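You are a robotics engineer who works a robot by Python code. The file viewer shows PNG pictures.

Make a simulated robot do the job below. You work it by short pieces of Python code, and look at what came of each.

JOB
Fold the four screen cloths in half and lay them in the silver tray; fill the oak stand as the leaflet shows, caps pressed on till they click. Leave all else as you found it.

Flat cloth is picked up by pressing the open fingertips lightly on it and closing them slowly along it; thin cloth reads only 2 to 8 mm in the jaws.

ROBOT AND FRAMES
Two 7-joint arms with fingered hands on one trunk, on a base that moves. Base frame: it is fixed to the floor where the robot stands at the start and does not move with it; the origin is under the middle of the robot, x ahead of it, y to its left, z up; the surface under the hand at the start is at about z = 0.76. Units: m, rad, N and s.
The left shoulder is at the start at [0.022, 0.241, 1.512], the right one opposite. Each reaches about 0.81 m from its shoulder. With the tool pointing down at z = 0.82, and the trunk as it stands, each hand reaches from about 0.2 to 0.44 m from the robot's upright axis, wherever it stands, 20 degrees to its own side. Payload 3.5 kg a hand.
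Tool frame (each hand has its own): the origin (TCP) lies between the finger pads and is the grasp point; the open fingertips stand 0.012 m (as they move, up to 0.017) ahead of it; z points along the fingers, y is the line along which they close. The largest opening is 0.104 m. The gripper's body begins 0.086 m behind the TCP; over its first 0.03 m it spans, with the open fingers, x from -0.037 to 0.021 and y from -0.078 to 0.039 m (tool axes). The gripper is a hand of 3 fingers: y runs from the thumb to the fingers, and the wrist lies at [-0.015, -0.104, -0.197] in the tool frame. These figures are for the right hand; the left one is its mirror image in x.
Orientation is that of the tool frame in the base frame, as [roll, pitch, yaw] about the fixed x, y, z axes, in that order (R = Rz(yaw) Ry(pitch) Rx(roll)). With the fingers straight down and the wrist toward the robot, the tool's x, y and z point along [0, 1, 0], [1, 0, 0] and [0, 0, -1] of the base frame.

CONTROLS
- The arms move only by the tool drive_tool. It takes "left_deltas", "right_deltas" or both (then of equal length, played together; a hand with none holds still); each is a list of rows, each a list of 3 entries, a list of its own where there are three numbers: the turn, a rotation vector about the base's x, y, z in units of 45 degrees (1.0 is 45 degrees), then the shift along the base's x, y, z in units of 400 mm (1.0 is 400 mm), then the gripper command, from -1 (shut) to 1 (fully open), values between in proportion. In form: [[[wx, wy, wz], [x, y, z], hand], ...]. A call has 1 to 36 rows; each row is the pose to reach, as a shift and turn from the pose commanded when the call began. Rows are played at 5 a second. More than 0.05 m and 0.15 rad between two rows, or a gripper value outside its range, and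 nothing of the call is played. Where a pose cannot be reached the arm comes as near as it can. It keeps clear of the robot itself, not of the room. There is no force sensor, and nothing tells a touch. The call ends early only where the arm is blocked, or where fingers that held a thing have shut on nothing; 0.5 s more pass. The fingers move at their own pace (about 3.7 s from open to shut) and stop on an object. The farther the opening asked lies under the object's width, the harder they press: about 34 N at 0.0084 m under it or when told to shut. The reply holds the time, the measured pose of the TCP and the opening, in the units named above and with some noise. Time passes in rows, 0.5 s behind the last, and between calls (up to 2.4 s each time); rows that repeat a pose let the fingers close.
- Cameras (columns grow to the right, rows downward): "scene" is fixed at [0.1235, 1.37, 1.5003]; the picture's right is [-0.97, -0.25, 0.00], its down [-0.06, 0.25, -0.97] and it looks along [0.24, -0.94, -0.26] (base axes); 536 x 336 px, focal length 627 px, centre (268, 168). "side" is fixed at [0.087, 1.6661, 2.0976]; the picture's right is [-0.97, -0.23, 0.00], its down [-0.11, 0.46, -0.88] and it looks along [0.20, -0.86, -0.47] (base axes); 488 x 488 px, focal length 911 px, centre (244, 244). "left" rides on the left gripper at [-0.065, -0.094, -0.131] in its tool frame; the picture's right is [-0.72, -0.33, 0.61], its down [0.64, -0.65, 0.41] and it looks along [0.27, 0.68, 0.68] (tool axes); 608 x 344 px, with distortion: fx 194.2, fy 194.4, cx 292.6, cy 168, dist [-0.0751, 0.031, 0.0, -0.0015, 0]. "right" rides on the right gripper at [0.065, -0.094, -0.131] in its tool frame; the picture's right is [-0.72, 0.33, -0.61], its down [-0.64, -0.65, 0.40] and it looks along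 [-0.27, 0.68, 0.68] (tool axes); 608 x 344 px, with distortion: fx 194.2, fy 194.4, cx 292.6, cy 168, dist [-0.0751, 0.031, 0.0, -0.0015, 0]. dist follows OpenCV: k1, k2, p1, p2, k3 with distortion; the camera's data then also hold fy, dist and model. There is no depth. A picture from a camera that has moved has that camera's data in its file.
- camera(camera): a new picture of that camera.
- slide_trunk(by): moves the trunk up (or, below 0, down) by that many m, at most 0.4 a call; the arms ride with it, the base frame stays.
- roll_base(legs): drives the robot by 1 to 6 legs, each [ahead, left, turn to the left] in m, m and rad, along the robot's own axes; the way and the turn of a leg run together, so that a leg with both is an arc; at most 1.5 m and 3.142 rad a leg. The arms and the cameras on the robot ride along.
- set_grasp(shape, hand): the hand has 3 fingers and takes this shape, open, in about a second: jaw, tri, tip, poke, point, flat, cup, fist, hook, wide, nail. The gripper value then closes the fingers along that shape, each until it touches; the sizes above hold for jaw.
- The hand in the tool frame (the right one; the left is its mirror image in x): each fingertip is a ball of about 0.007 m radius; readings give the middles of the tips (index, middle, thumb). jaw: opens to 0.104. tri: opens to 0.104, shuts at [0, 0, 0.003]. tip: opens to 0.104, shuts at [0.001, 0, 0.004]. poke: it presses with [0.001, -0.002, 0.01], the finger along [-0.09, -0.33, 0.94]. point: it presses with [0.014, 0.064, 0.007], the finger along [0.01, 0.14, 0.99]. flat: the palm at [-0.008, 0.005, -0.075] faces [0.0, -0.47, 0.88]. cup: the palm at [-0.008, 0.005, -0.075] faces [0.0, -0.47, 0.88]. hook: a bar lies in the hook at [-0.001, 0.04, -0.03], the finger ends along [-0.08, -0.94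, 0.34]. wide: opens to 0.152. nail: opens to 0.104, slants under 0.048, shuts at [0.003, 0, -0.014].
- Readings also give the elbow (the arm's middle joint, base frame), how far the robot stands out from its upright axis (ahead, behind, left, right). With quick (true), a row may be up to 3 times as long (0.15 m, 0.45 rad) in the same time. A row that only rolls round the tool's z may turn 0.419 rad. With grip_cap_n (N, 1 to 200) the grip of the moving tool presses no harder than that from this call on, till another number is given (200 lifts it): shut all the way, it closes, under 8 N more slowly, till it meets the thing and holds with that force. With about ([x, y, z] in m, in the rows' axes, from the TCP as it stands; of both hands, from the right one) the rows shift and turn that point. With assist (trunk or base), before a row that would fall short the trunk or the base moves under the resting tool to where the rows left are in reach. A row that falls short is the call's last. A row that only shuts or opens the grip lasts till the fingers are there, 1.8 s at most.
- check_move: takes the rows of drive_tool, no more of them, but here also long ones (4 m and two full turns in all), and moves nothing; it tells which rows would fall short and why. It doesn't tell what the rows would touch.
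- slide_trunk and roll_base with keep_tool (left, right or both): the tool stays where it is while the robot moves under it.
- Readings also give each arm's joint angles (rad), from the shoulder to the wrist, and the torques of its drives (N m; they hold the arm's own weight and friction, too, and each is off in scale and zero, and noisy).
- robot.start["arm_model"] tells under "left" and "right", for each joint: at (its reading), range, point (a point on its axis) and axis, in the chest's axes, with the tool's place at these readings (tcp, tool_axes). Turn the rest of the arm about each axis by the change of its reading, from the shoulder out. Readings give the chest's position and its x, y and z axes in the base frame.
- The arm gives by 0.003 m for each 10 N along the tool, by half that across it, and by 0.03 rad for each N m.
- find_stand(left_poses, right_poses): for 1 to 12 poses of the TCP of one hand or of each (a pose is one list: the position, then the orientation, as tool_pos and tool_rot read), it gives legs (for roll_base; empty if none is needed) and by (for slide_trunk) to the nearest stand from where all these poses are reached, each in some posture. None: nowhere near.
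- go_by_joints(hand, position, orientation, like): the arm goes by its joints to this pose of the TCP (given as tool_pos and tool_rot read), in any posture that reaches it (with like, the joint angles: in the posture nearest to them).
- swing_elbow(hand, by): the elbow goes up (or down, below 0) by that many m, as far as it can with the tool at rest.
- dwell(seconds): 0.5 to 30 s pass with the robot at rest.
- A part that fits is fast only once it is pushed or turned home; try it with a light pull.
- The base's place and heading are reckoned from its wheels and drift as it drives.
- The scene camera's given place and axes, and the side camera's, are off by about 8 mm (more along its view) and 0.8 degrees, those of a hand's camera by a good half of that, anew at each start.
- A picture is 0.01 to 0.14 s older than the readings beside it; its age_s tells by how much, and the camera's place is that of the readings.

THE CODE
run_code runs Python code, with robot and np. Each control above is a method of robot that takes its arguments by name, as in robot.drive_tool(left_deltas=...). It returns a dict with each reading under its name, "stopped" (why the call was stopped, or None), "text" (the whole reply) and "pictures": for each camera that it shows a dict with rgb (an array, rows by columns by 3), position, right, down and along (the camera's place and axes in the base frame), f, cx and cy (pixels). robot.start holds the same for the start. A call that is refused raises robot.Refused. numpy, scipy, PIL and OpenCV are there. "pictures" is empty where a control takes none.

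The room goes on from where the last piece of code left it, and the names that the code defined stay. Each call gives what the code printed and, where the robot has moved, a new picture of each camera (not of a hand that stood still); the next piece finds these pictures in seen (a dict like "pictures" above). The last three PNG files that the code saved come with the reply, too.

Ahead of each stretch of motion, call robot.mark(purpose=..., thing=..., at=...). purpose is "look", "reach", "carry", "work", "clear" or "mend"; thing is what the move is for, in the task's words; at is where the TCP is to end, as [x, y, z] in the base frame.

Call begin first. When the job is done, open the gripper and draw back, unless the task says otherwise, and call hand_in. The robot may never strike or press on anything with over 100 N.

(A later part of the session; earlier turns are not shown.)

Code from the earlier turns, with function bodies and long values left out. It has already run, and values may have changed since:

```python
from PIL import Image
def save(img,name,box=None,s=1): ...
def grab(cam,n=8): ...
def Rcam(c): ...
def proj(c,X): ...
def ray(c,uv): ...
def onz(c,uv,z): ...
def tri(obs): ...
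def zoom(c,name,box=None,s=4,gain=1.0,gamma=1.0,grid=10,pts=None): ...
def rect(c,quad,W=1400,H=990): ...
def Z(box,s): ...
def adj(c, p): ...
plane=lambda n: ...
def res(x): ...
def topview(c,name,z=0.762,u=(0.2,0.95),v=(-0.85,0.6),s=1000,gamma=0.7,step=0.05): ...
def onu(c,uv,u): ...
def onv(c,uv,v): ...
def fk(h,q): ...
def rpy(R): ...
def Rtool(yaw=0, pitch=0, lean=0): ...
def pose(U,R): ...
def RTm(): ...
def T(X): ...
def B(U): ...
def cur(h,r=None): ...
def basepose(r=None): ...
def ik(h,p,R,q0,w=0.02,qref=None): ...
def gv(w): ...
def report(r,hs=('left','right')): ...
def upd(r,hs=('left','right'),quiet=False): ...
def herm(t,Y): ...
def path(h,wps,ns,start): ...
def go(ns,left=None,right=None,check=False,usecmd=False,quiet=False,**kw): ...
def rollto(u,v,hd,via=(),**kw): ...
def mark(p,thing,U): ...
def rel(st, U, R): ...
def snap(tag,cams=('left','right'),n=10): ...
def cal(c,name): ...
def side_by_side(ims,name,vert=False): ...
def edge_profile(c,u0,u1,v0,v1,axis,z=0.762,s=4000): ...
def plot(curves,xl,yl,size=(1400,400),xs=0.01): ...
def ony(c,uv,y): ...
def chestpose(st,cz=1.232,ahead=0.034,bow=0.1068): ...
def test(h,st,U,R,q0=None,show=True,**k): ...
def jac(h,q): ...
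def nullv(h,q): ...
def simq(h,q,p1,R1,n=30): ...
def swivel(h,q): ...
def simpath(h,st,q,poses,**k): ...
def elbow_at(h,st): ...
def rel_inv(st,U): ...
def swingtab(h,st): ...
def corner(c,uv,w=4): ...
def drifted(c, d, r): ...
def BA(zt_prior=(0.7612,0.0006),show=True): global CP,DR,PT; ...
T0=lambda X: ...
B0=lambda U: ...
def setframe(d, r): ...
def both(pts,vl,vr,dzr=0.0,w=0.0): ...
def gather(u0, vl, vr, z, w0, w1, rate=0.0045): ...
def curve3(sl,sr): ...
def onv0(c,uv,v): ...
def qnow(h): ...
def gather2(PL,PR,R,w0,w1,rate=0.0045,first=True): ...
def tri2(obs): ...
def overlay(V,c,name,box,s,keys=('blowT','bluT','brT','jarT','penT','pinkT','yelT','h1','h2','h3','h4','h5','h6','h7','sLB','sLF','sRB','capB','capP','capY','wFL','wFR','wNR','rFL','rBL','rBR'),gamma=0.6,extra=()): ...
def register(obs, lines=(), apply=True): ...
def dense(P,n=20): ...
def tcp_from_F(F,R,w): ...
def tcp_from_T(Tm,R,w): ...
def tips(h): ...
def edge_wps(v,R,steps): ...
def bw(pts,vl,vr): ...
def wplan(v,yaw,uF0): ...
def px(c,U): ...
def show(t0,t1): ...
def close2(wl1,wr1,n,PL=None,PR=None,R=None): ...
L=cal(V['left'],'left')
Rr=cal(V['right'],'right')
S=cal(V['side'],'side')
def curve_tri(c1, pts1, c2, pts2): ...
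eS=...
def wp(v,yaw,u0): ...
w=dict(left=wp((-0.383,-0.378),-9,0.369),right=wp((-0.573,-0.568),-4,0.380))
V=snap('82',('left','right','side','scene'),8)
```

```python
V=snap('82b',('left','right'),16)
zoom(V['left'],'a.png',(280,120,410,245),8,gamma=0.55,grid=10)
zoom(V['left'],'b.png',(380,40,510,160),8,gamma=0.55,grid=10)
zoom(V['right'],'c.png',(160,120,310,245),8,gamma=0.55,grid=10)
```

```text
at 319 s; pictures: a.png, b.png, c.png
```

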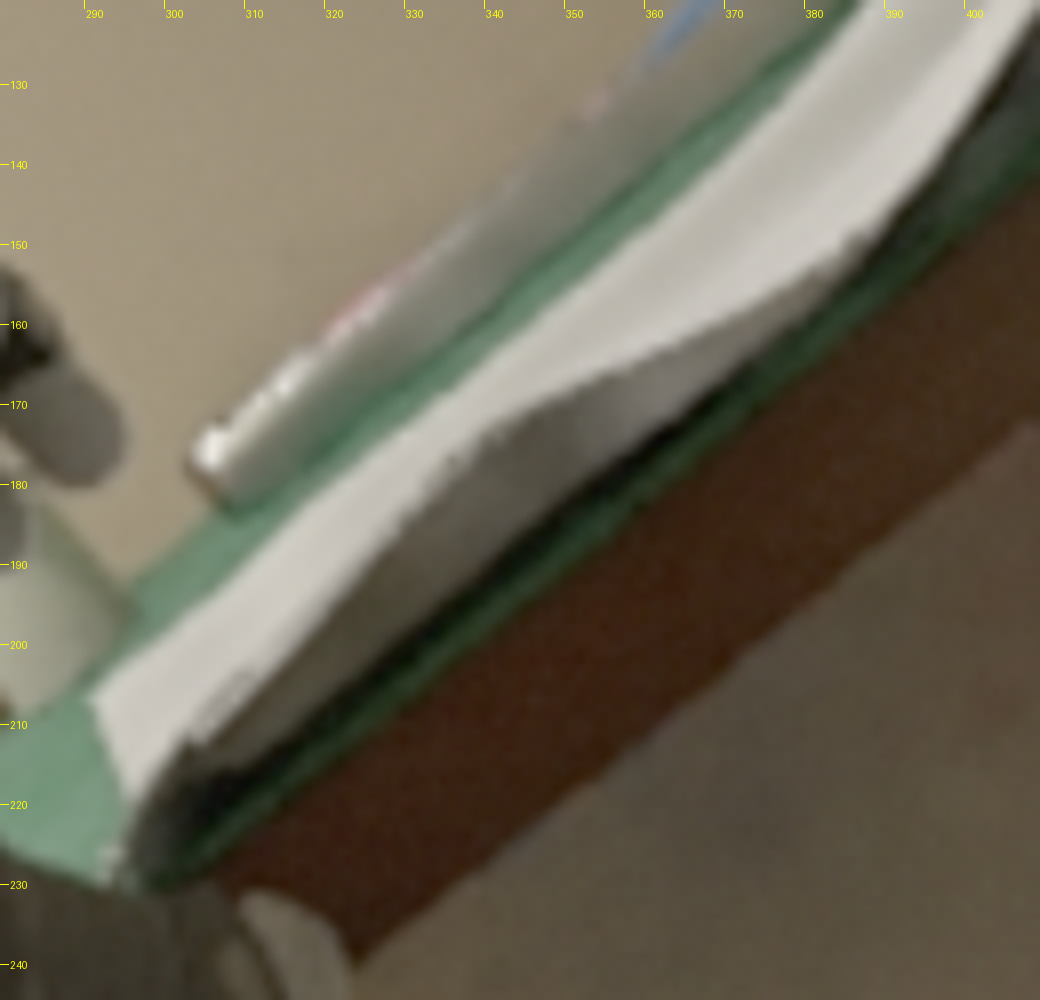

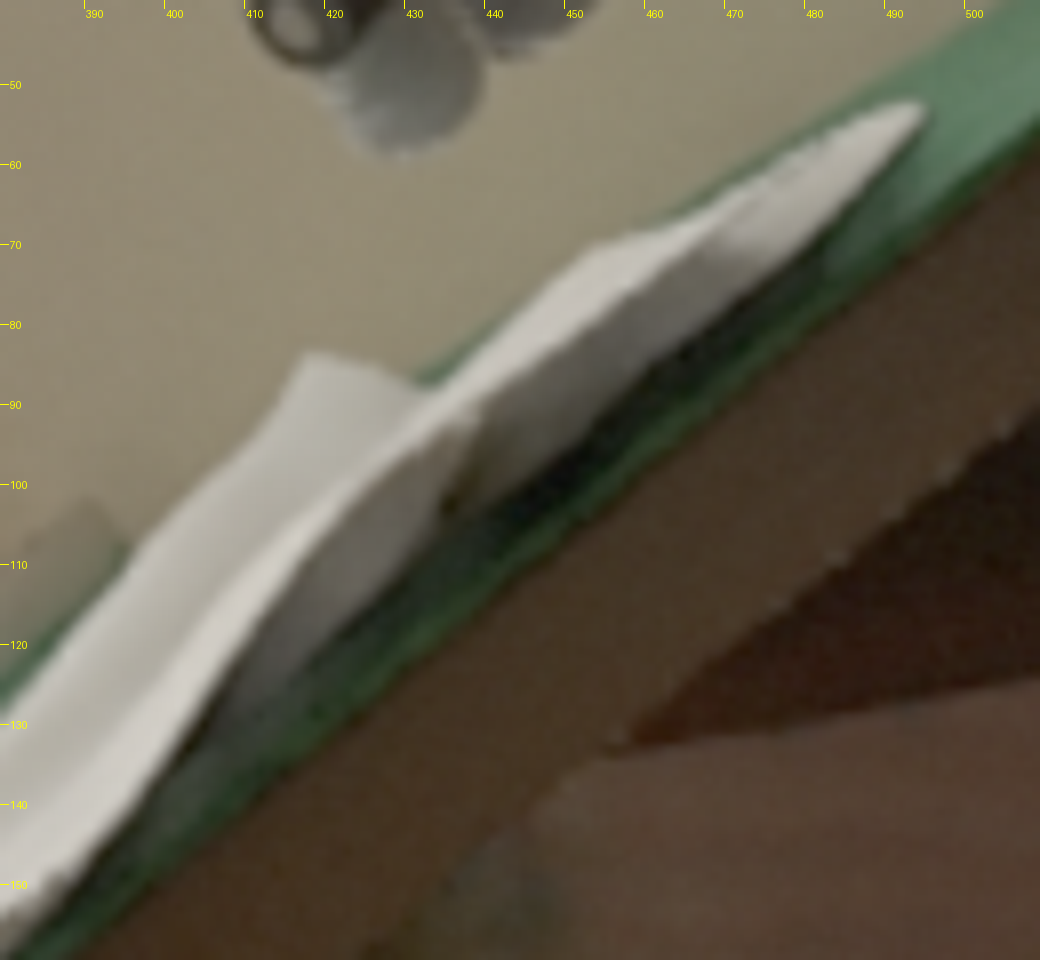

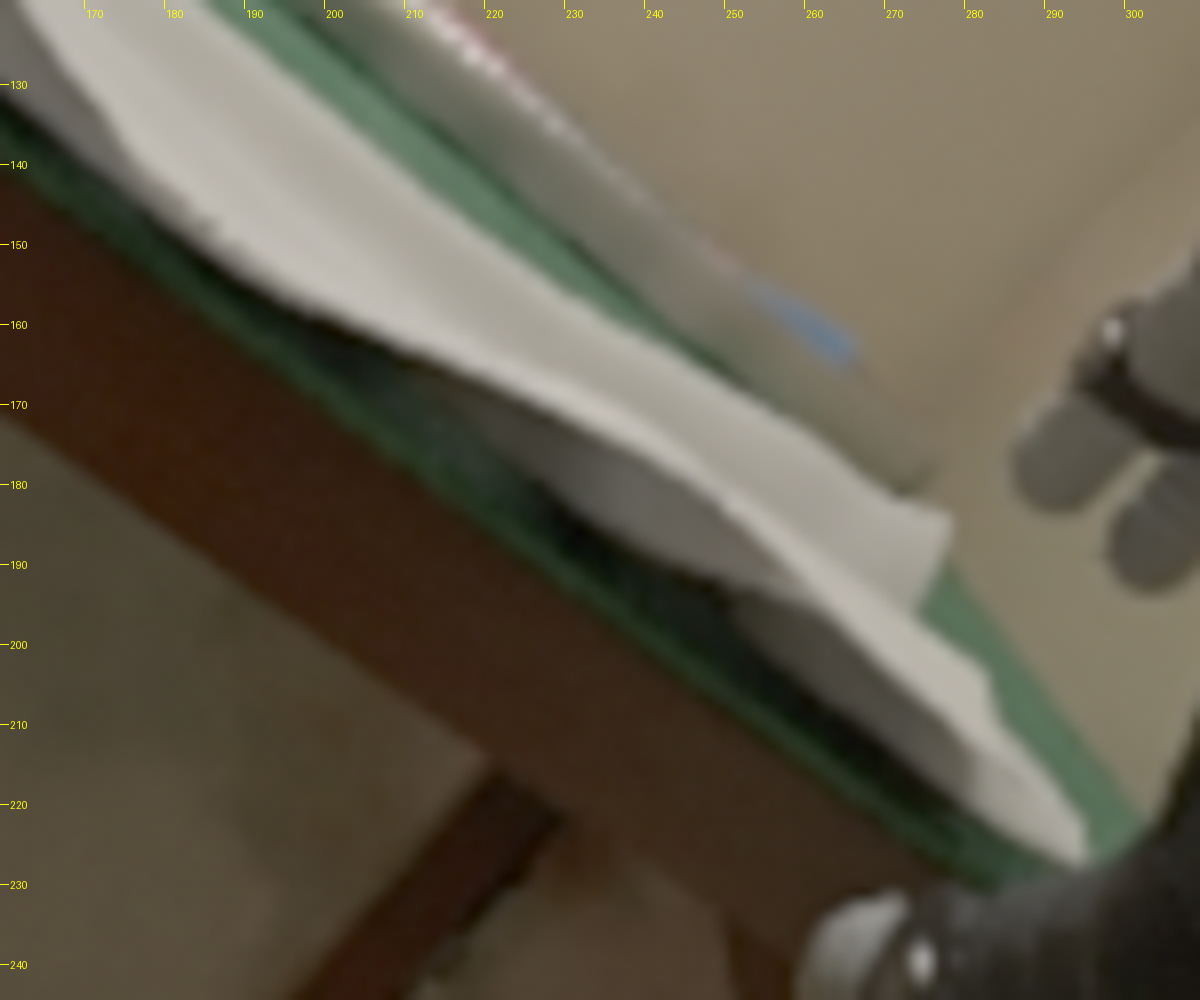

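```python
zoom(V['right'],'a.png',(0,0,200,170),6,gamma=0.55,grid=10)
```

```text
at 319 s; pictures: a.png
```

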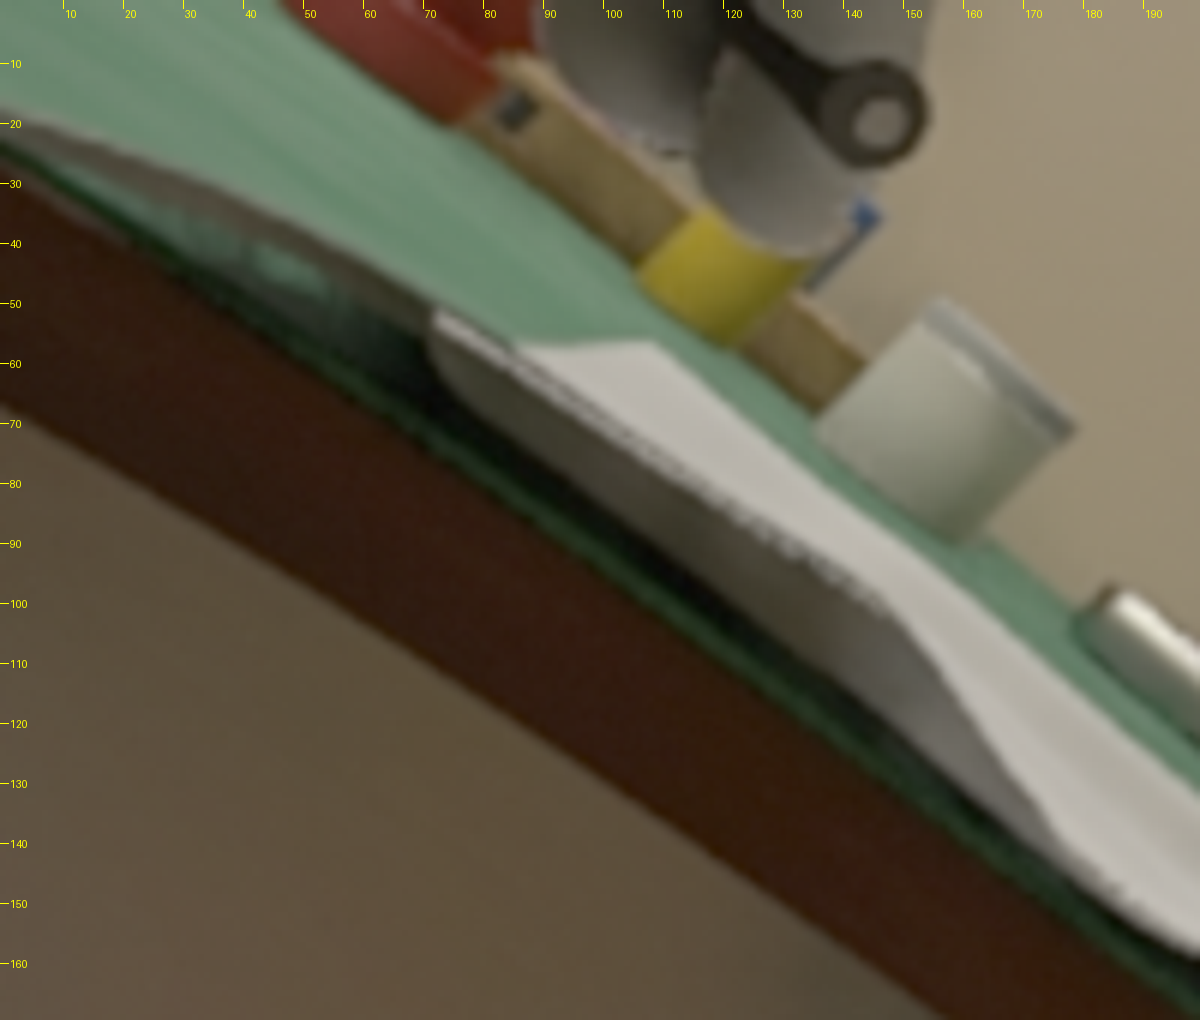

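```python
L=cal(V['left'],'left'); Rr=cal(V['right'],'right')
print(T(L['position']).round(3),T(Rr['position']).round(3))
for n,a,b_ in (('kink',(341,173),(147,101)),('low',(388,149),(186,149)),('k2',(420,104),(245,180)),('k3',(438,90),(260,193)),('loopR',(495,53),(295,227)),('shadowR',(470,71),(280,215)),('loopL',(302,212),(71.5,51)),('peakR',(418,83.5),(278.5,184)),('k4',(453,70.5),(282,203)),('farL',(290.5,207),(108,56.5)),('under',(435,103),(251,194))):
    print(n,*tri2([(L,a,0),(Rr,b_,0)]))
# top edge heights for an assumed u
def onu(c,uv,u):
    p=T(c['position']); d=T(np.array(c['position'])+ray(c,uv))-p; return (p+d*(u-p[0])/d[0]).round(4)
for u in (0.305,0.312,0.32):
    print(u,'L',[onu(L,uv,u)[1:].tolist() for uv in ((294,228),(296,220),(303,211),(310,205),(320,194),(330,183),(341,173))])
    print(u,'R from left',[onu(Rr,uv,u)[1:].tolist() for uv in ((2,18),(35,31),(71,51),(110,75),(147,101))])
    print(u,'R',[onu(Rr,uv,u)[1:].tolist() for uv in ((230,172),(245,180),(260,193),(272,204),(282,212))])
    print(u,'L from right',[onu(L,uv,u)[1:].tolist() for uv in ((420,104),(438,90),(455,78),(470,66),(480,58))])
```

```text
[ 0.123 -0.419  0.801] [ 0.127 -0.493  0.805]
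kink [ 0.3108 -0.4291  0.7767] [np.float64(0.0004), np.float64(0.0004)]
low [ 0.3059 -0.475   0.7664] [np.float64(0.0005), np.float64(0.0005)]
k2 [ 0.327  -0.5346  0.7747] [np.float64(0.0004), np.float64(0.0004)]
k3 [ 0.326  -0.5559  0.7738] [np.float64(0.0003), np.float64(0.0003)]
loopR [ 0.3303 -0.6187  0.7659] [np.float64(0.0006), np.float64(0.0006)]
shadowR [ 0.3307 -0.5931  0.7672] [np.float64(0.0001), np.float64(0.0001)]
loopL [ 0.3161 -0.3746  0.771 ] [np.float64(0.0002), np.float64(0.0002)]
peakR [ 0.398  -0.591   0.7891] [np.float64(0.0004), np.float64(0.0004)]
k4 [ 0.3398 -0.5892  0.7779] [np.float64(0.0003), np.float64(0.0003)]
farL [ 0.3889 -0.3501  0.7758] [np.float64(0.0007), np.float64(0.0007)]
under [ 0.3372 -0.5523  0.7646] [np.float64(0.0001), np.float64(0.0001)]
0.305 L [[-0.361, 0.7657], [-0.3676, 0.7704], [-0.3785, 0.7727], [-0.3874, 0.7729], [-0.4014, 0.7748], [-0.4151, 0.7766], [-0.4288, 0.7771]]
0.305 R from left [[-0.3564, 0.7651], [-0.3661, 0.7699], [-0.3814, 0.773], [-0.4037, 0.7761], [-0.4311, 0.778]]
0.305 R [[-0.515, 0.7749], [-0.5301, 0.7777], [-0.5493, 0.7768], [-0.5661, 0.7756], [-0.58, 0.7754]]
0.305 L from right [[-0.5221, 0.7779], [-0.5416, 0.7769], [-0.5589, 0.7752], [-0.5742, 0.7748], [-0.584, 0.7745]]
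0.312 L [[-0.3588, 0.7643], [-0.3657, 0.7692], [-0.377, 0.7717], [-0.3862, 0.7718], [-0.4007, 0.7738], [-0.415, 0.7757], [-0.4291, 0.7762]]
0.312 R from left [[-0.351, 0.7635], [-0.3611, 0.7685], [-0.377, 0.7717], [-0.4002, 0.7749], [-0.4286, 0.7769]]
0.312 R [[-0.5159, 0.7738], [-0.5315, 0.7766], [-0.5515, 0.7757], [-0.5689, 0.7745], [-0.5834, 0.7743]]
0.312 L from right [[-0.526, 0.777], [-0.5464, 0.776], [-0.5643, 0.7743], [-0.5802, 0.7738], [-0.5904, 0.7735]]
0.32 L [[-0.3562, 0.7628], [-0.3634, 0.7679], [-0.3752, 0.7704], [-0.3848, 0.7706], [-0.3999, 0.7726], [-0.4148, 0.7746], [-0.4296, 0.7751]]
0.32 R from left [[-0.3449, 0.7617], [-0.3554, 0.7669], [-0.372, 0.7703], [-0.3962, 0.7736], [-0.4259, 0.7757]]
0.32 R [[-0.5169, 0.7724], [-0.5332, 0.7754], [-0.554, 0.7745], [-0.5722, 0.7731], [-0.5873, 0.7729]]
0.32 L from right [[-0.5306, 0.776], [-0.5518, 0.7749], [-0.5704, 0.7731], [-0.587, 0.7726], [-0.5976, 0.7724]]
at 319 s; pictures: none, as the robot has not moved
```

```python
V2=snap('82c',('left','right','scene'),30)
def enh(c,box,s,lo,hi,name=None,grid=5):
    img=c['f32'].mean(2); g=np.clip((img-lo)/(hi-lo),0,1)*255
    cc={'f32':np.dstack([g]*3)}; zoom(cc,'tmp.png',box,s,grid=grid); im=Image.open('tmp.png').copy()
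    if name: im.save(name)
    return im
print(V2['left']['f32'][60:72,465:485].mean(2).round(0)[::2,::2]); print(V2['right']['f32'][200:225,272:296].mean(2).round(0)[::3,::3])
a=enh(V2['left'],(440,45,500,95),16,70,185); b_=enh(V2['right'],(250,180,300,230),16,60,165)
side_by_side([a,b_],'a.png')
zoom(V2['scene'],'b.png',(375,190,475,270),10,gamma=0.7)
import os; os.remove('tmp.png')
```

```text
[[ 74.  74.  72.  66.  54.  51.  90. 115. 118. 124.]
 [ 74.  73.  60.  51.  75. 113. 105. 116. 125. 120.]
 [ 69.  51.  61. 114. 123. 115. 121. 119. 115. 111.]
 [ 57.  94. 126. 117. 102. 113. 112. 108. 105.  73.]
 [145. 143. 105. 102. 107. 107. 102. 100.  69.  16.]
 [132.  83.  70.  85.  87.  86.  87.  60.  13.   8.]]
[[135. 133.  82.  44.  46.  61.  65.  66.]
 [117. 135. 134. 108.  46.  49.  64.  66.]
 [ 37. 107. 135. 133.  58.  45.  51.  66.]
 [ 27.  31.  94. 134.  87.  45.  46.  57.]
 [ 26.  33.  36. 103. 125.  69.  44.  43.]
 [  5.  28.  38.  58. 101. 113.  62.  43.]
 [  2.   3.  25.  59.  95. 101. 113.  47.]
 [  6.   4.   6.  30.  81. 103. 114.  97.]
 [  8.   9.   7.  14.  20.  64. 100. 118.]]
at 319 s; pictures: a.png, b.png
```

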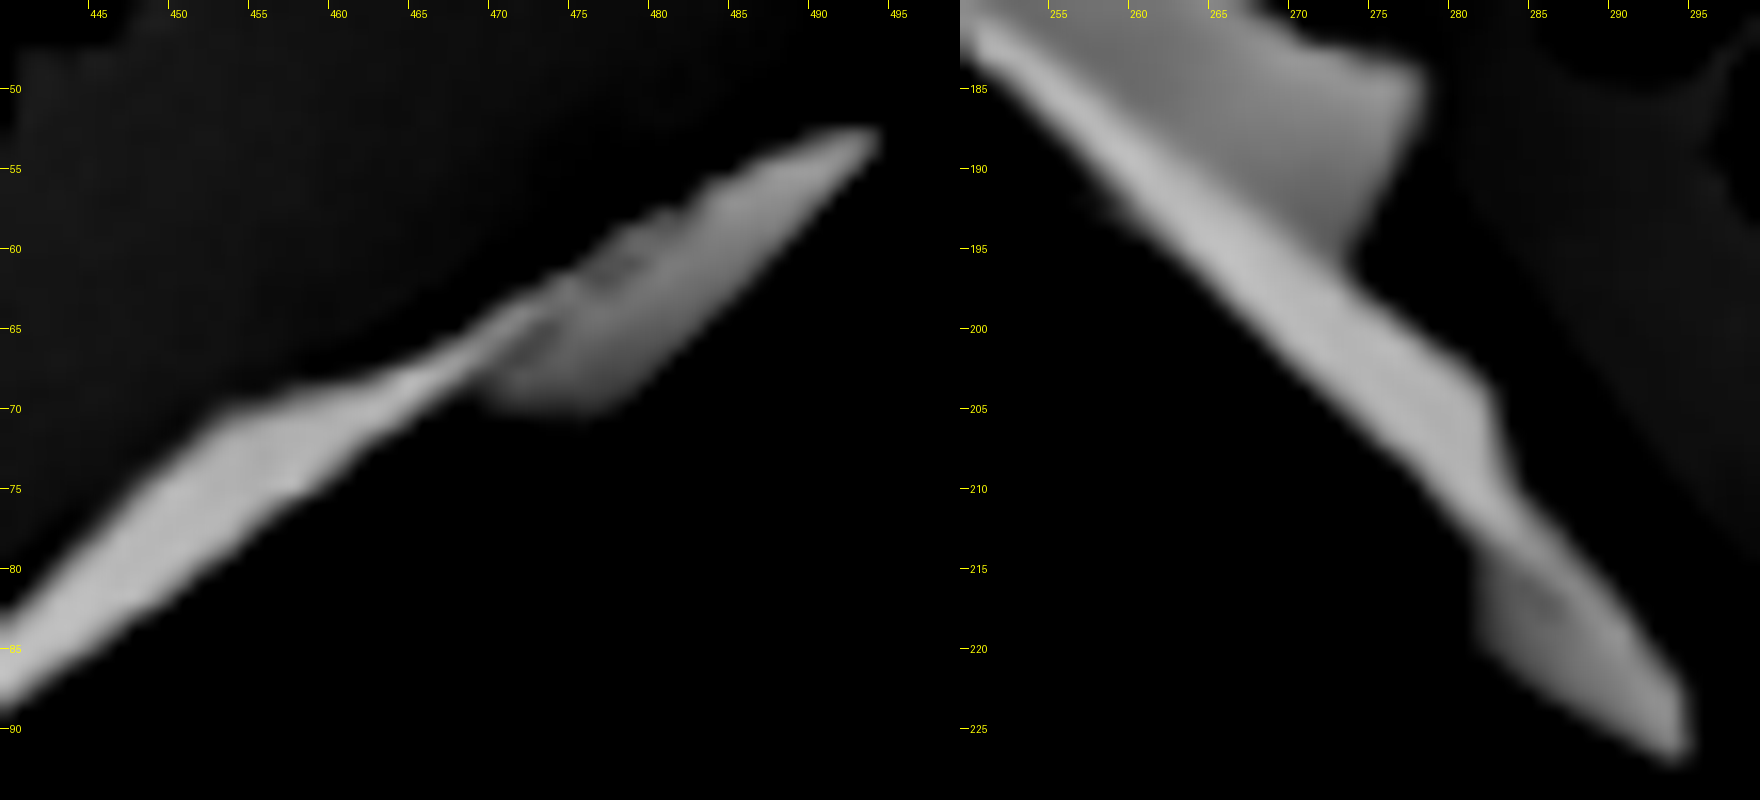

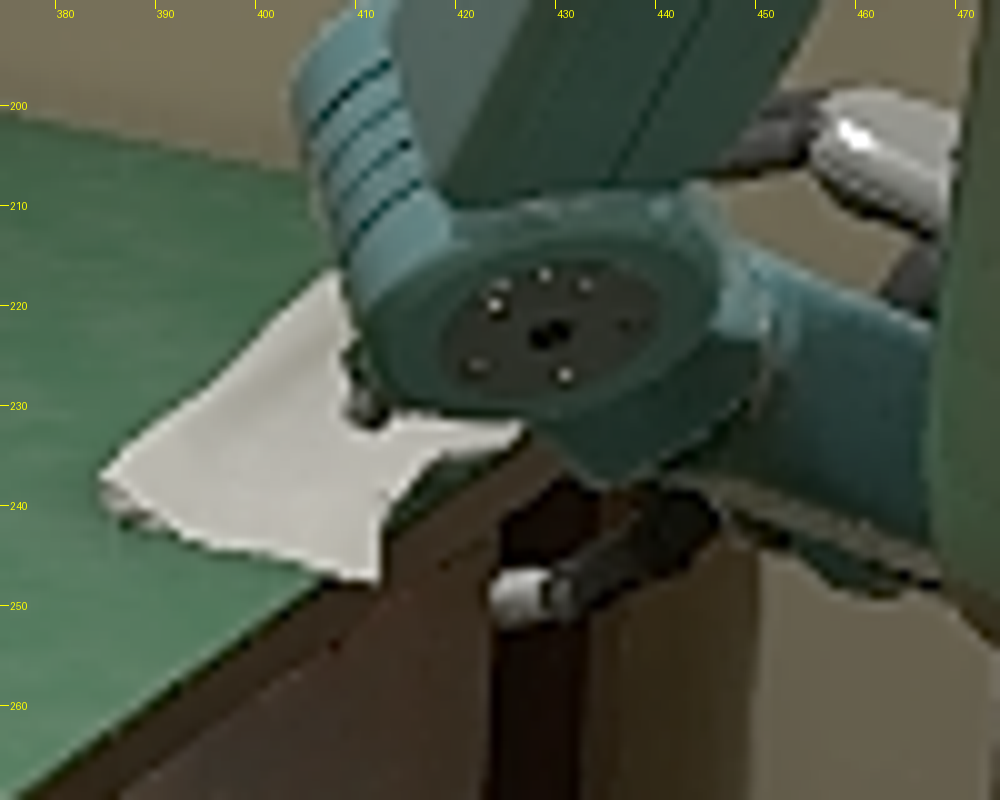

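```python
C=cal(V2['scene'],'scene')
for a in ((481.5,58.5),(480,59.5),(476,62)):
    for b_ in ((287,216),(289,218),(291,220),(285,214)):
        print(a,b_,*tri2([(L,a,0),(Rr,b_,0)]))
eC=[(412.5,247.5),(412.7,241.5),(415,238),(419,235),(424,234),(427,232.5)]
curve_tri((L,0),[(294,228),(296,220),(303,211),(310,205),(320,194),(330,183),(341,173)],(C,1),eC)
curve_tri((Rr,0),[(2,18),(35,31),(71,51),(110,75),(147,101)],(C,1),eC)
for z in (0.758,0.762,0.766): print(T0(onz(C,(412.5,247.5),z)).round(4))
```

```text
(481.5, 58.5) (287, 216) [ 0.3129 -0.5916  0.7731] [np.float64(0.0009), np.float64(0.0009)]
(481.5, 58.5) (289, 218) [ 0.3221 -0.6     0.7714] [np.float64(0.0006), np.float64(0.0006)]
(481.5, 58.5) (291, 220) [ 0.3322 -0.6093  0.7696] [np.float64(0.0003), np.float64(0.0003)]
(481.5, 58.5) (285, 214) [ 0.3047 -0.584   0.7746] [np.float64(0.0011), np.float64(0.0011)]
(480, 59.5) (287, 216) [ 0.3165 -0.5935  0.7726] [np.float64(0.0008), np.float64(0.0008)]
(480, 59.5) (289, 218) [ 0.326  -0.6021  0.7709] [np.float64(0.0005), np.float64(0.0005)]
(480, 59.5) (291, 220) [ 0.3366 -0.6117  0.769 ] [np.float64(0.0002), np.float64(0.0002)]
(480, 59.5) (285, 214) [ 0.308  -0.5857  0.7742] [np.float64(0.001), np.float64(0.001)]
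(476, 62) (287, 216) [ 0.3266 -0.5988  0.7713] [np.float64(0.0004), np.float64(0.0004)]
(476, 62) (289, 218) [ 0.3371 -0.6081  0.7695] [np.float64(0.0001), np.float64(0.0001)]
(476, 62) (291, 220) [ 0.3488 -0.6186  0.7674] [np.float64(0.0003), np.float64(0.0003)]
(476, 62) (285, 214) [ 0.3172 -0.5904  0.773 ] [np.float64(0.0007), np.float64(0.0007)]
(294, 228) [ 0.3022 -0.3618  0.7661] 0.0002
(296, 220) [ 0.3049 -0.3676  0.7704] 0.0
(303, 211) [ 0.3094 -0.3775  0.772 ] 0.0
(310, 205) [ 0.3118 -0.3862  0.7718] 0.0
(320, 194) [ 0.3141 -0.4005  0.7735] 0.0
(330, 183) [ 0.3137 -0.4149  0.7755] 0.0
(341, 173) [ 0.3138 -0.4292  0.7759] 0.0002
(2, 18) [ 0.3011 -0.3593  0.7658] 0.0002
(35, 31) [ 0.3044 -0.3665  0.7699] 0.0002
(71, 51) [ 0.3098 -0.3784  0.7721] 0.0
(110, 75) [ 0.3132 -0.3996  0.7748] 0.0
(147, 101) [ 0.3128 -0.4284  0.7768] 0.0
[ 0.3042 -0.3667  0.758 ]
[ 0.3002 -0.3576  0.762 ]
[ 0.2963 -0.3485  0.766 ]
at 319 s; pictures: none, as the robot has not moved
```

```python
RL,RR=Rtool(-8,50),Rtool(-3,50)
def th_wps(v,R,steps): return [(tcp_from_T([u,v,z],R,w),R,w) for u,z,w in steps]
wl=th_wps(-0.371,RL,[(0.292,0.750,0.046),(0.304,0.7555,0.034),(0.3075,0.763,0.026),(0.3095,0.7675,0.024)])
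wr=th_wps(-0.575,RR,[(0.294,0.751,0.046),(0.3055,0.759,0.034),(0.3115,0.7675,0.026),(0.3165,0.7685,0.024)])
go([4,3,3,3],check=True,left=wl,right=wr)
mark('reach','white screen cloth',(wl[-1][0]+wr[-1][0])/2)
r=go([4,3,3,3],left=wl,right=wr)
print(tips('left'),tips('right'))
V=snap('83',('left','right','scene'),12)
a=enh; 
zoom(V['left'],'a.png',(260,10,540,250),4,gamma=0.55,grid=10)
zoom(V['right'],'b.png',(30,0,330,250),4,gamma=0.55,grid=10)
zoom(V['scene'],'c.png',(375,190,475,270),10,gamma=0.7)
```

```text
every row is in reach
left fingertips at the last pose, as now bent (base frame): [[0.186, -0.479, 0.808], [0.194, -0.464, 0.808], [0.147, -0.452, 0.755]]
right fingertips at the last pose, as now bent (base frame): [[0.128, -0.659, 0.81], [0.121, -0.675, 0.81], [0.084, -0.647, 0.757]]
t 321.8 stopped None base [ -0.129  -0.197 -24.966] chest z 1.2326 out [0.6, 0.24, 0.3, 0.4]
  left [ 0.3198 -0.3725  0.7843] z-axis [ 0.757 -0.103 -0.645] y-axis [ 0.639 -0.089  0.764] w 0.0248 elbow [ 0.172 -0.101  0.983] q [ 0.74  0.   -1.82  1.14 -0.71 -1.74  2.08] 
     tips [[-0.0062, 0.0189, 0.0041], [0.0099, 0.0189, 0.0038], [-0.0002, -0.0202, 0.0033]] tau [11.31, -2.05, 4.0, 3.19, -0.93, -0.4, 0.0]
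  right [ 0.3275 -0.5762  0.786 ] z-axis [ 0.767 -0.043 -0.64 ] y-axis [ 0.639 -0.035  0.769] w 0.0236 elbow [-0.143 -0.548  0.949] q [ 0.28  0.33 -0.52  1.22  0.3   0.29  0.09] 
     tips [[0.0058, 0.0189, 0.0038], [-0.0105, 0.0185, 0.0038], [0.0004, -0.0197, 0.0025]] tau [8.04, 1.52, 2.72, 5.59, 0.07, 0.99, 0.11]
[[ 0.3341 -0.3808  0.7961]
 [ 0.3361 -0.3648  0.7963]
 [ 0.3094 -0.3713  0.7667]] [[ 0.3429 -0.5712  0.7981]
 [ 0.3417 -0.5875  0.7978]
 [ 0.3169 -0.5752  0.7693]]
at 322 s; pictures: scene, right, left, side, a.png, b.png, c.png
```

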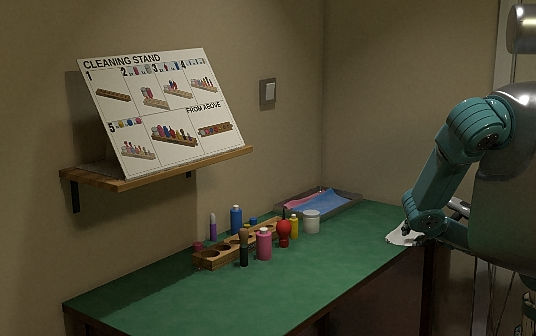

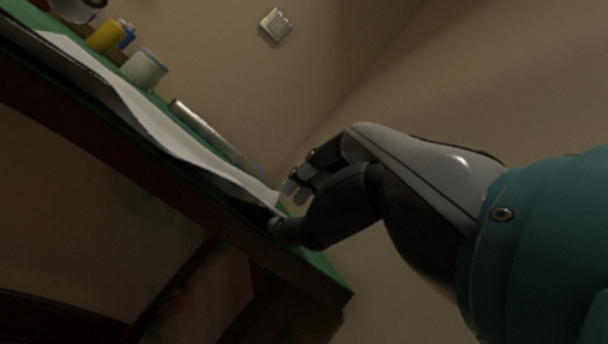

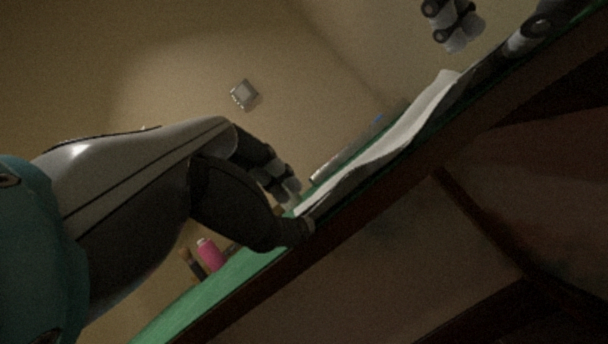

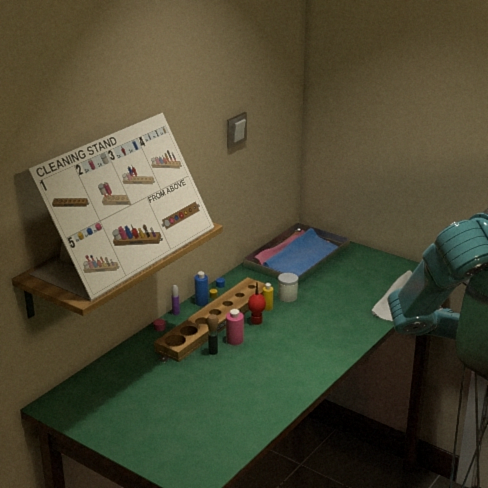

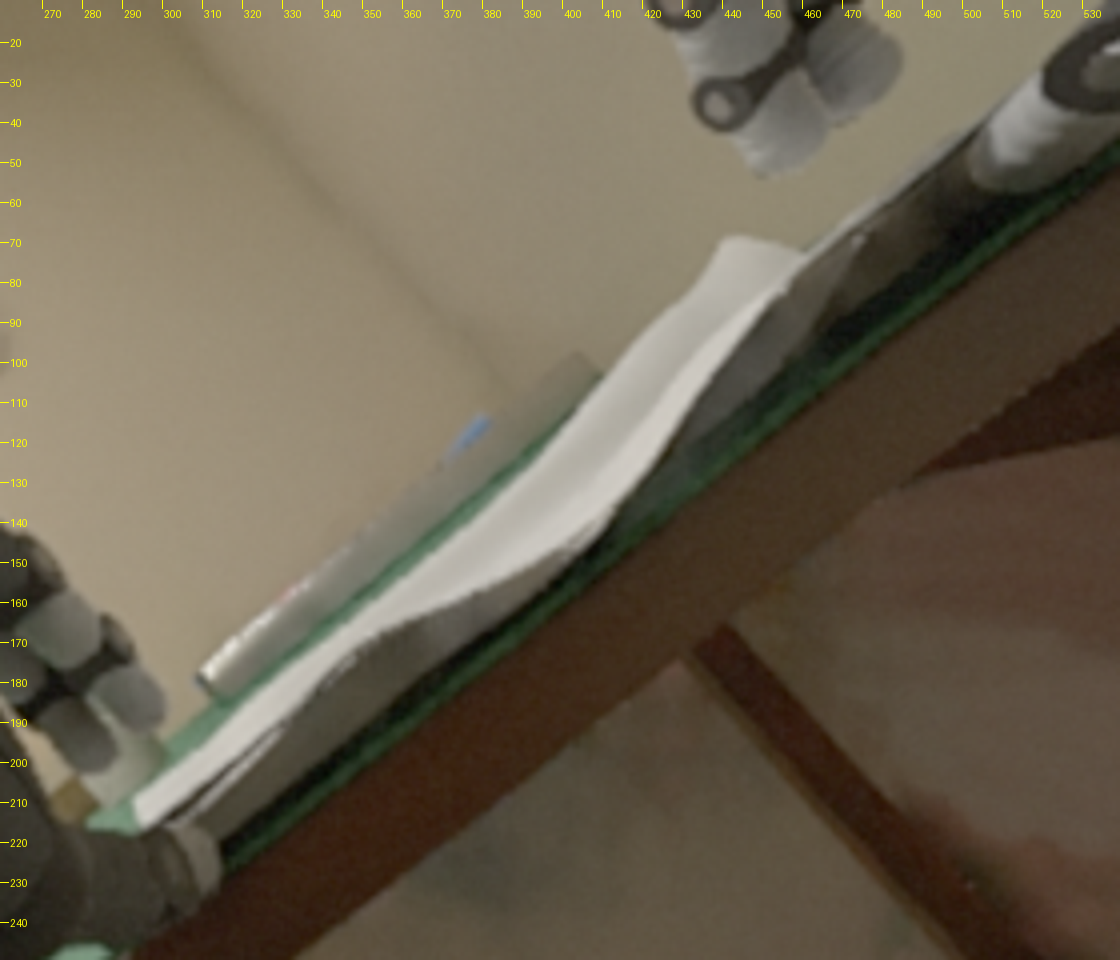

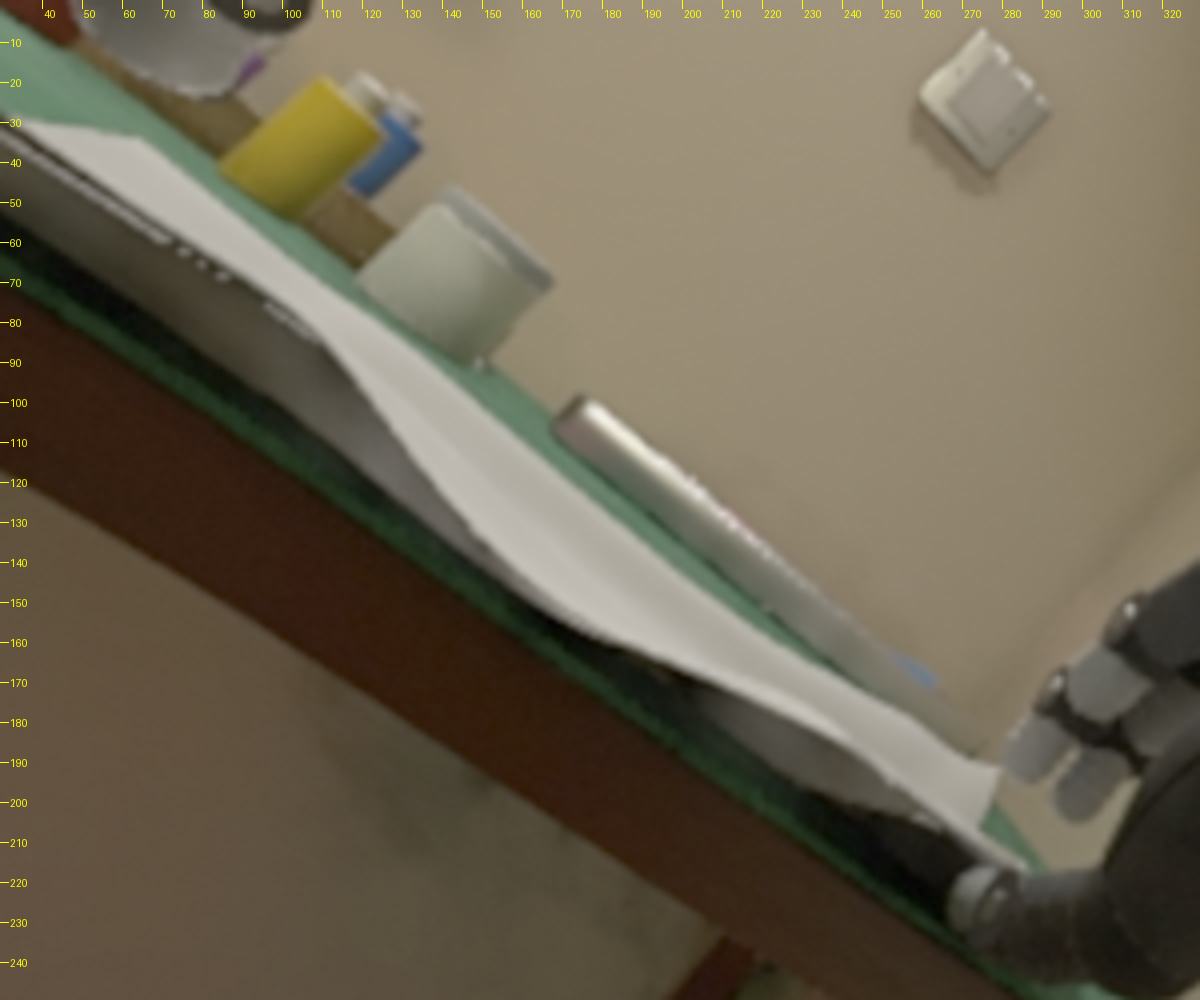

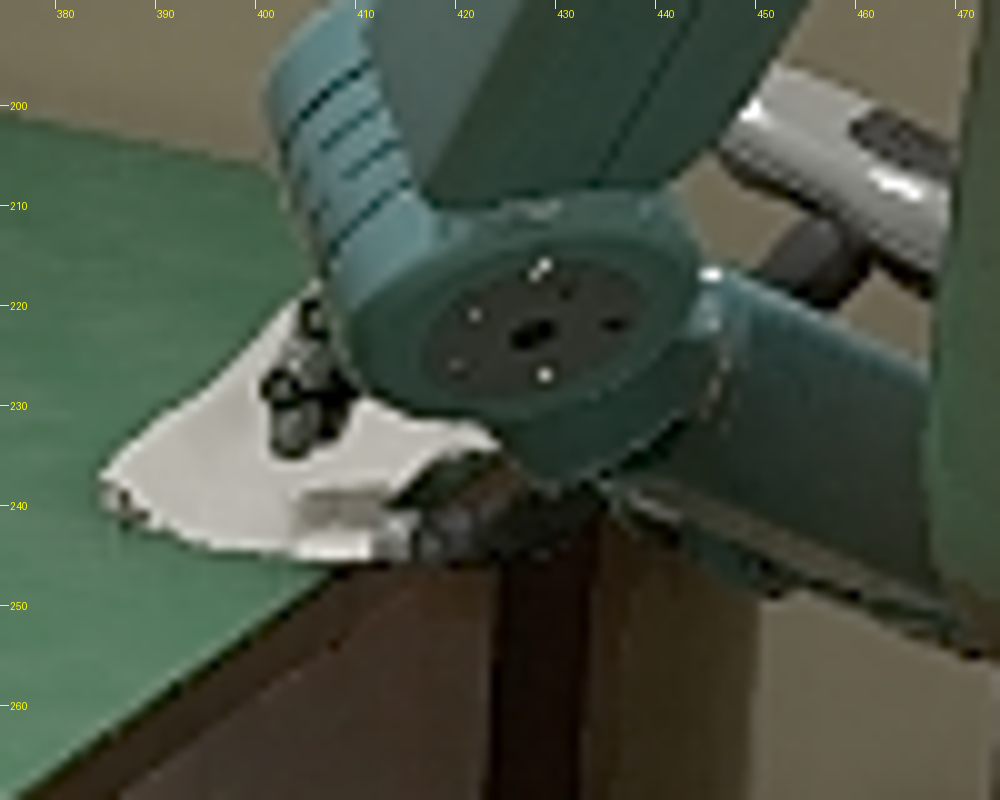

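```python
wl=th_wps(-0.371,RL,[(0.3115,0.7695,0.02),(0.313,0.7745,0.016)])
wr=th_wps(-0.575,RR,[(0.3205,0.770,0.02),(0.3235,0.776,0.016)])
r=go([3,3],left=wl,right=wr,usecmd=False)
print(tips('left'),tips('right'))
V=snap('84',('left','right','scene'),12)
zoom(V['left'],'a.png',(420,0,560,110),8,gamma=0.55,grid=10)
a=Image.open('a.png').copy()
zoom(V['left'],'b.png',(260,160,370,250),6,gamma=0.55,grid=10); a=Image.open('b.png').copy()
zoom(V['right'],'b.png',(220,160,330,250),6,gamma=0.55,grid=10); b_=Image.open('b.png').copy()
side_by_side([a,b_],'b.png')
zoom(V['scene'],'c.png',(375,210,445,260),14,gamma=0.7)
```

```text
t 323.4 stopped None base [ -0.129  -0.197 -24.966] chest z 1.2326 out [0.61, 0.24, 0.3, 0.4]
  left [ 0.3212 -0.3715  0.7885] z-axis [ 0.761 -0.108 -0.64 ] y-axis [ 0.634 -0.085  0.769] w 0.0149 elbow [ 0.175 -0.099  0.983] q [ 0.74  0.02 -1.82  1.16 -0.71 -1.75  2.08] 
     tips [[-0.0061, 0.015, 0.0046], [0.0115, 0.0142, 0.004], [-0.0002, -0.0159, 0.0033]] tau [11.12, -2.1, 3.96, 2.9, -0.92, -0.35, 0.04]
  right [ 0.3321 -0.5754  0.7897] z-axis [ 0.768 -0.034 -0.64 ] y-axis [ 0.639 -0.028  0.769] w 0.0149 elbow [-0.14 -0.55  0.95] q [ 0.3   0.33 -0.53  1.22  0.3   0.28  0.09] 
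     tips [[0.0057, 0.0151, 0.0039], [-0.011, 0.0144, 0.0037], [0.0006, -0.0159, 0.003]] tau [9.17, 2.0, 2.62, 5.77, 0.12, 0.88, 0.17]
[[ 0.3334 -0.3793  0.7971]
 [ 0.3348 -0.3617  0.7968]
 [ 0.3136 -0.3707  0.7742]] [[ 0.345  -0.5703  0.7988]
 [ 0.3437 -0.5869  0.7984]
 [ 0.3243 -0.5744  0.7756]]
at 323 s; pictures: scene, right, left, side, a.png, b.png, c.png
```

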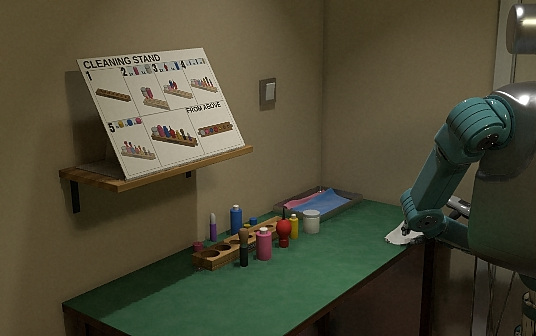

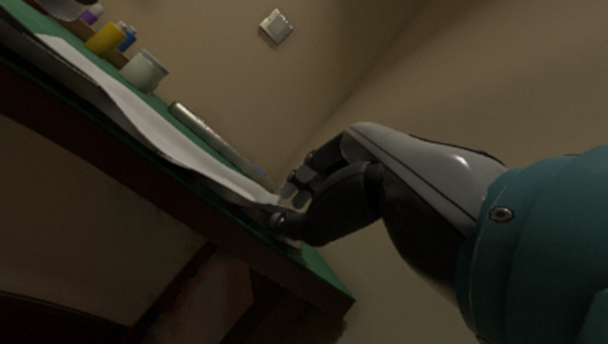

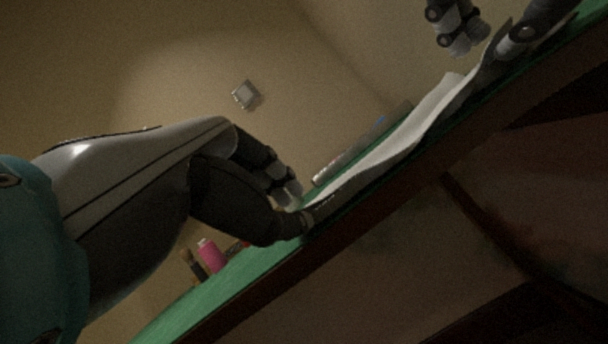

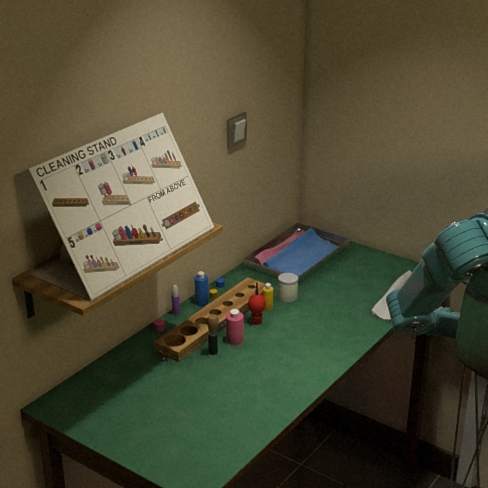

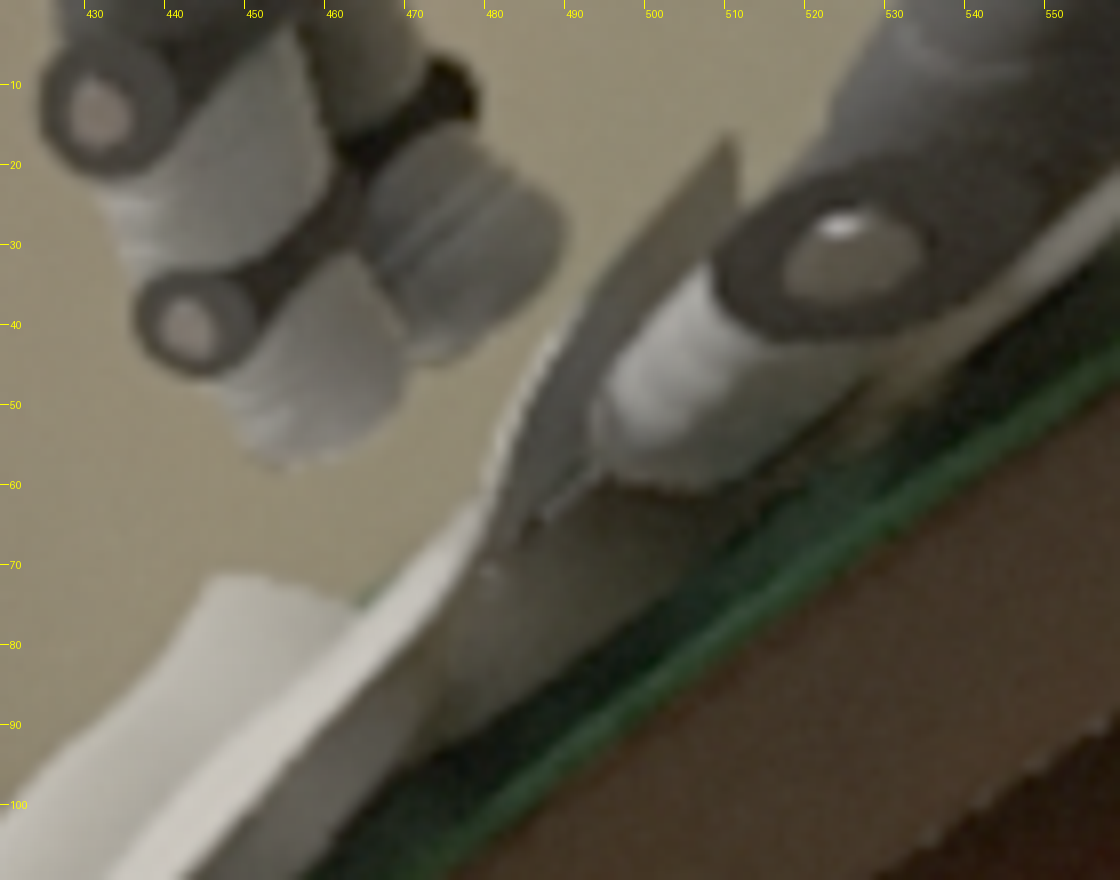

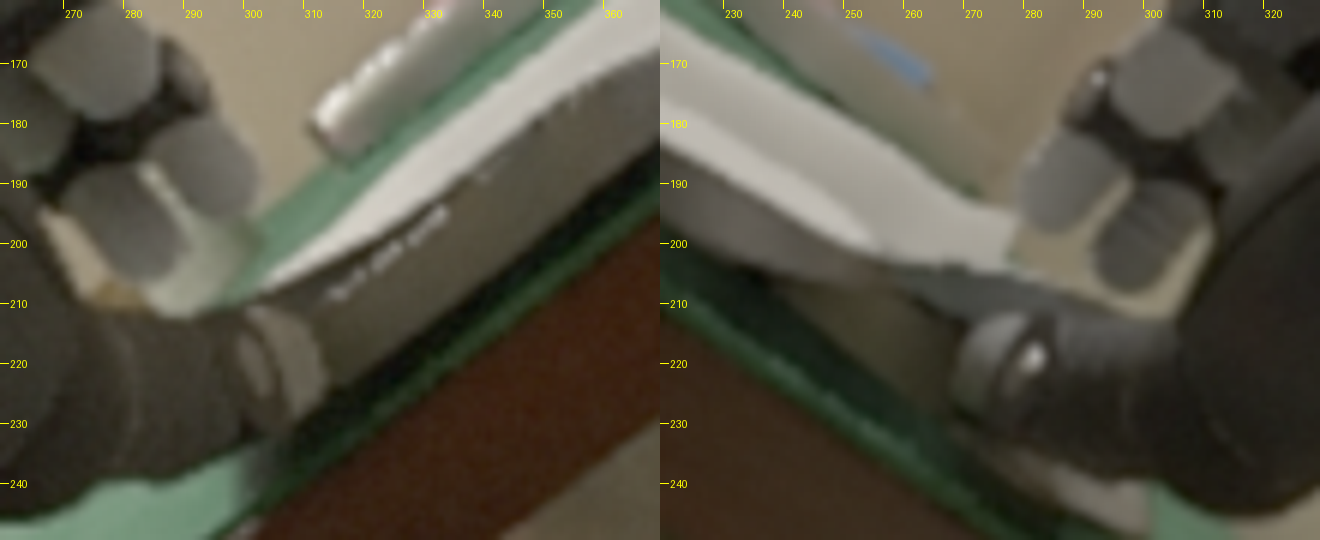

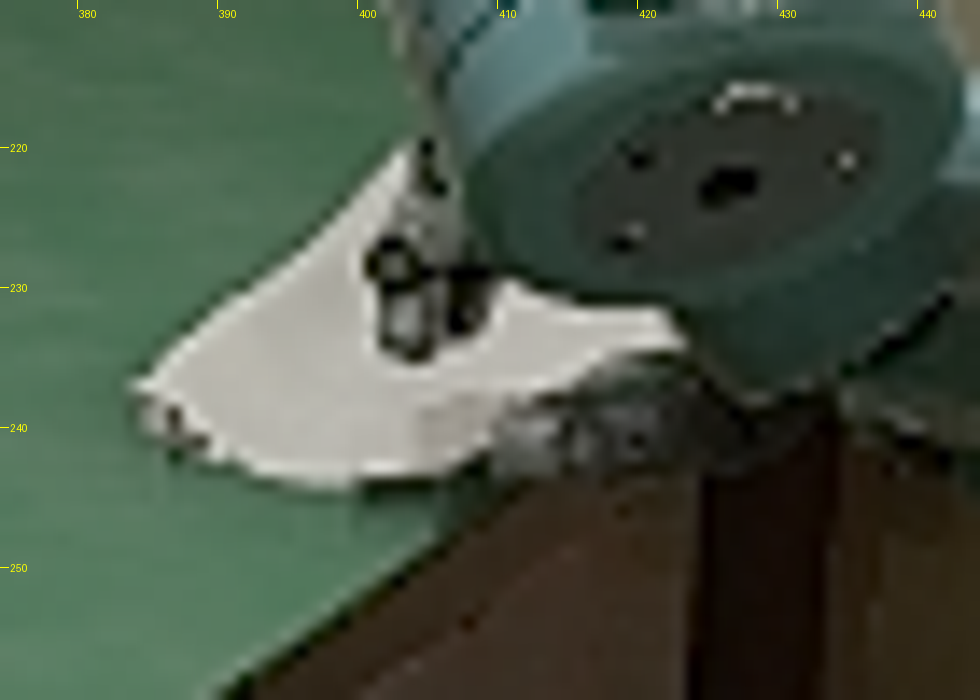

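```python
wl=th_wps(-0.371,RL,[(0.3135,0.7755,0.0),(0.3135,0.777,0.0)])
wr=th_wps(-0.575,RR,[(0.324,0.7765,0.0),(0.324,0.778,0.0)])
r=go([4,4],left=wl,right=wr)
print(tips('left'),tips('right'))
V=snap('85',('left','right','scene'),12)
zoom(V['left'],'a.png',(420,0,560,110),8,gamma=0.55,grid=10)
zoom(V['left'],'b.png',(260,160,370,250),6,gamma=0.55,grid=10); a=Image.open('b.png').copy()
zoom(V['right'],'b.png',(220,160,330,250),6,gamma=0.55,grid=10); b_=Image.open('b.png').copy()
side_by_side([a,b_],'b.png')
zoom(V['scene'],'c.png',(375,210,445,260),14,gamma=0.7)
```

```text
t 325.9 stopped stopped in row 8 (right hand): the arm was blocked; the commanded pose is now the measured one base [ -0.128  -0.197 -24.966] chest z 1.2325 out [0.58, 0.24, 0.3, 0.4]
  left [ 0.3162 -0.3717  0.7845] z-axis [ 0.756 -0.109 -0.645] y-axis [ 0.638 -0.093  0.764] w 0.0 elbow [ 0.171 -0.1    0.982] q [ 0.74  0.01 -1.83  1.16 -0.72 -1.75  2.08] 
     tips [[-0.0058, 0.0008, 0.0028], [0.01, 0.0005, 0.0032], [0.0, -0.008, 0.0021]] tau [11.66, -1.97, 4.35, 2.34, -1.12, -0.64, -0.04]
  right [ 0.3267 -0.5704  0.7858] z-axis [ 0.77  -0.03  -0.637] y-axis [ 0.636 -0.037  0.77 ] w 0.0 elbow [-0.145 -0.548  0.948] q [ 0.28  0.33 -0.53  1.22  0.3   0.3   0.09] 
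     tips [[0.0062, 0.0099, 0.0042], [-0.0096, -0.0085, -0.0009], [0.0016, 0.0061, -0.0028]] tau [9.18, 1.33, 2.86, 5.43, 0.02, 0.97, 0.18]
[[ 0.318  -0.3779  0.7833]
 [ 0.3204 -0.3622  0.7828]
 [ 0.3127 -0.3712  0.777 ]] [[ 0.3365 -0.5647  0.7908]
 [ 0.3201 -0.5796  0.7797]
 [ 0.3285 -0.5689  0.7923]]
at 327 s; pictures: scene, right, left, side, a.png, b.png, c.png
```

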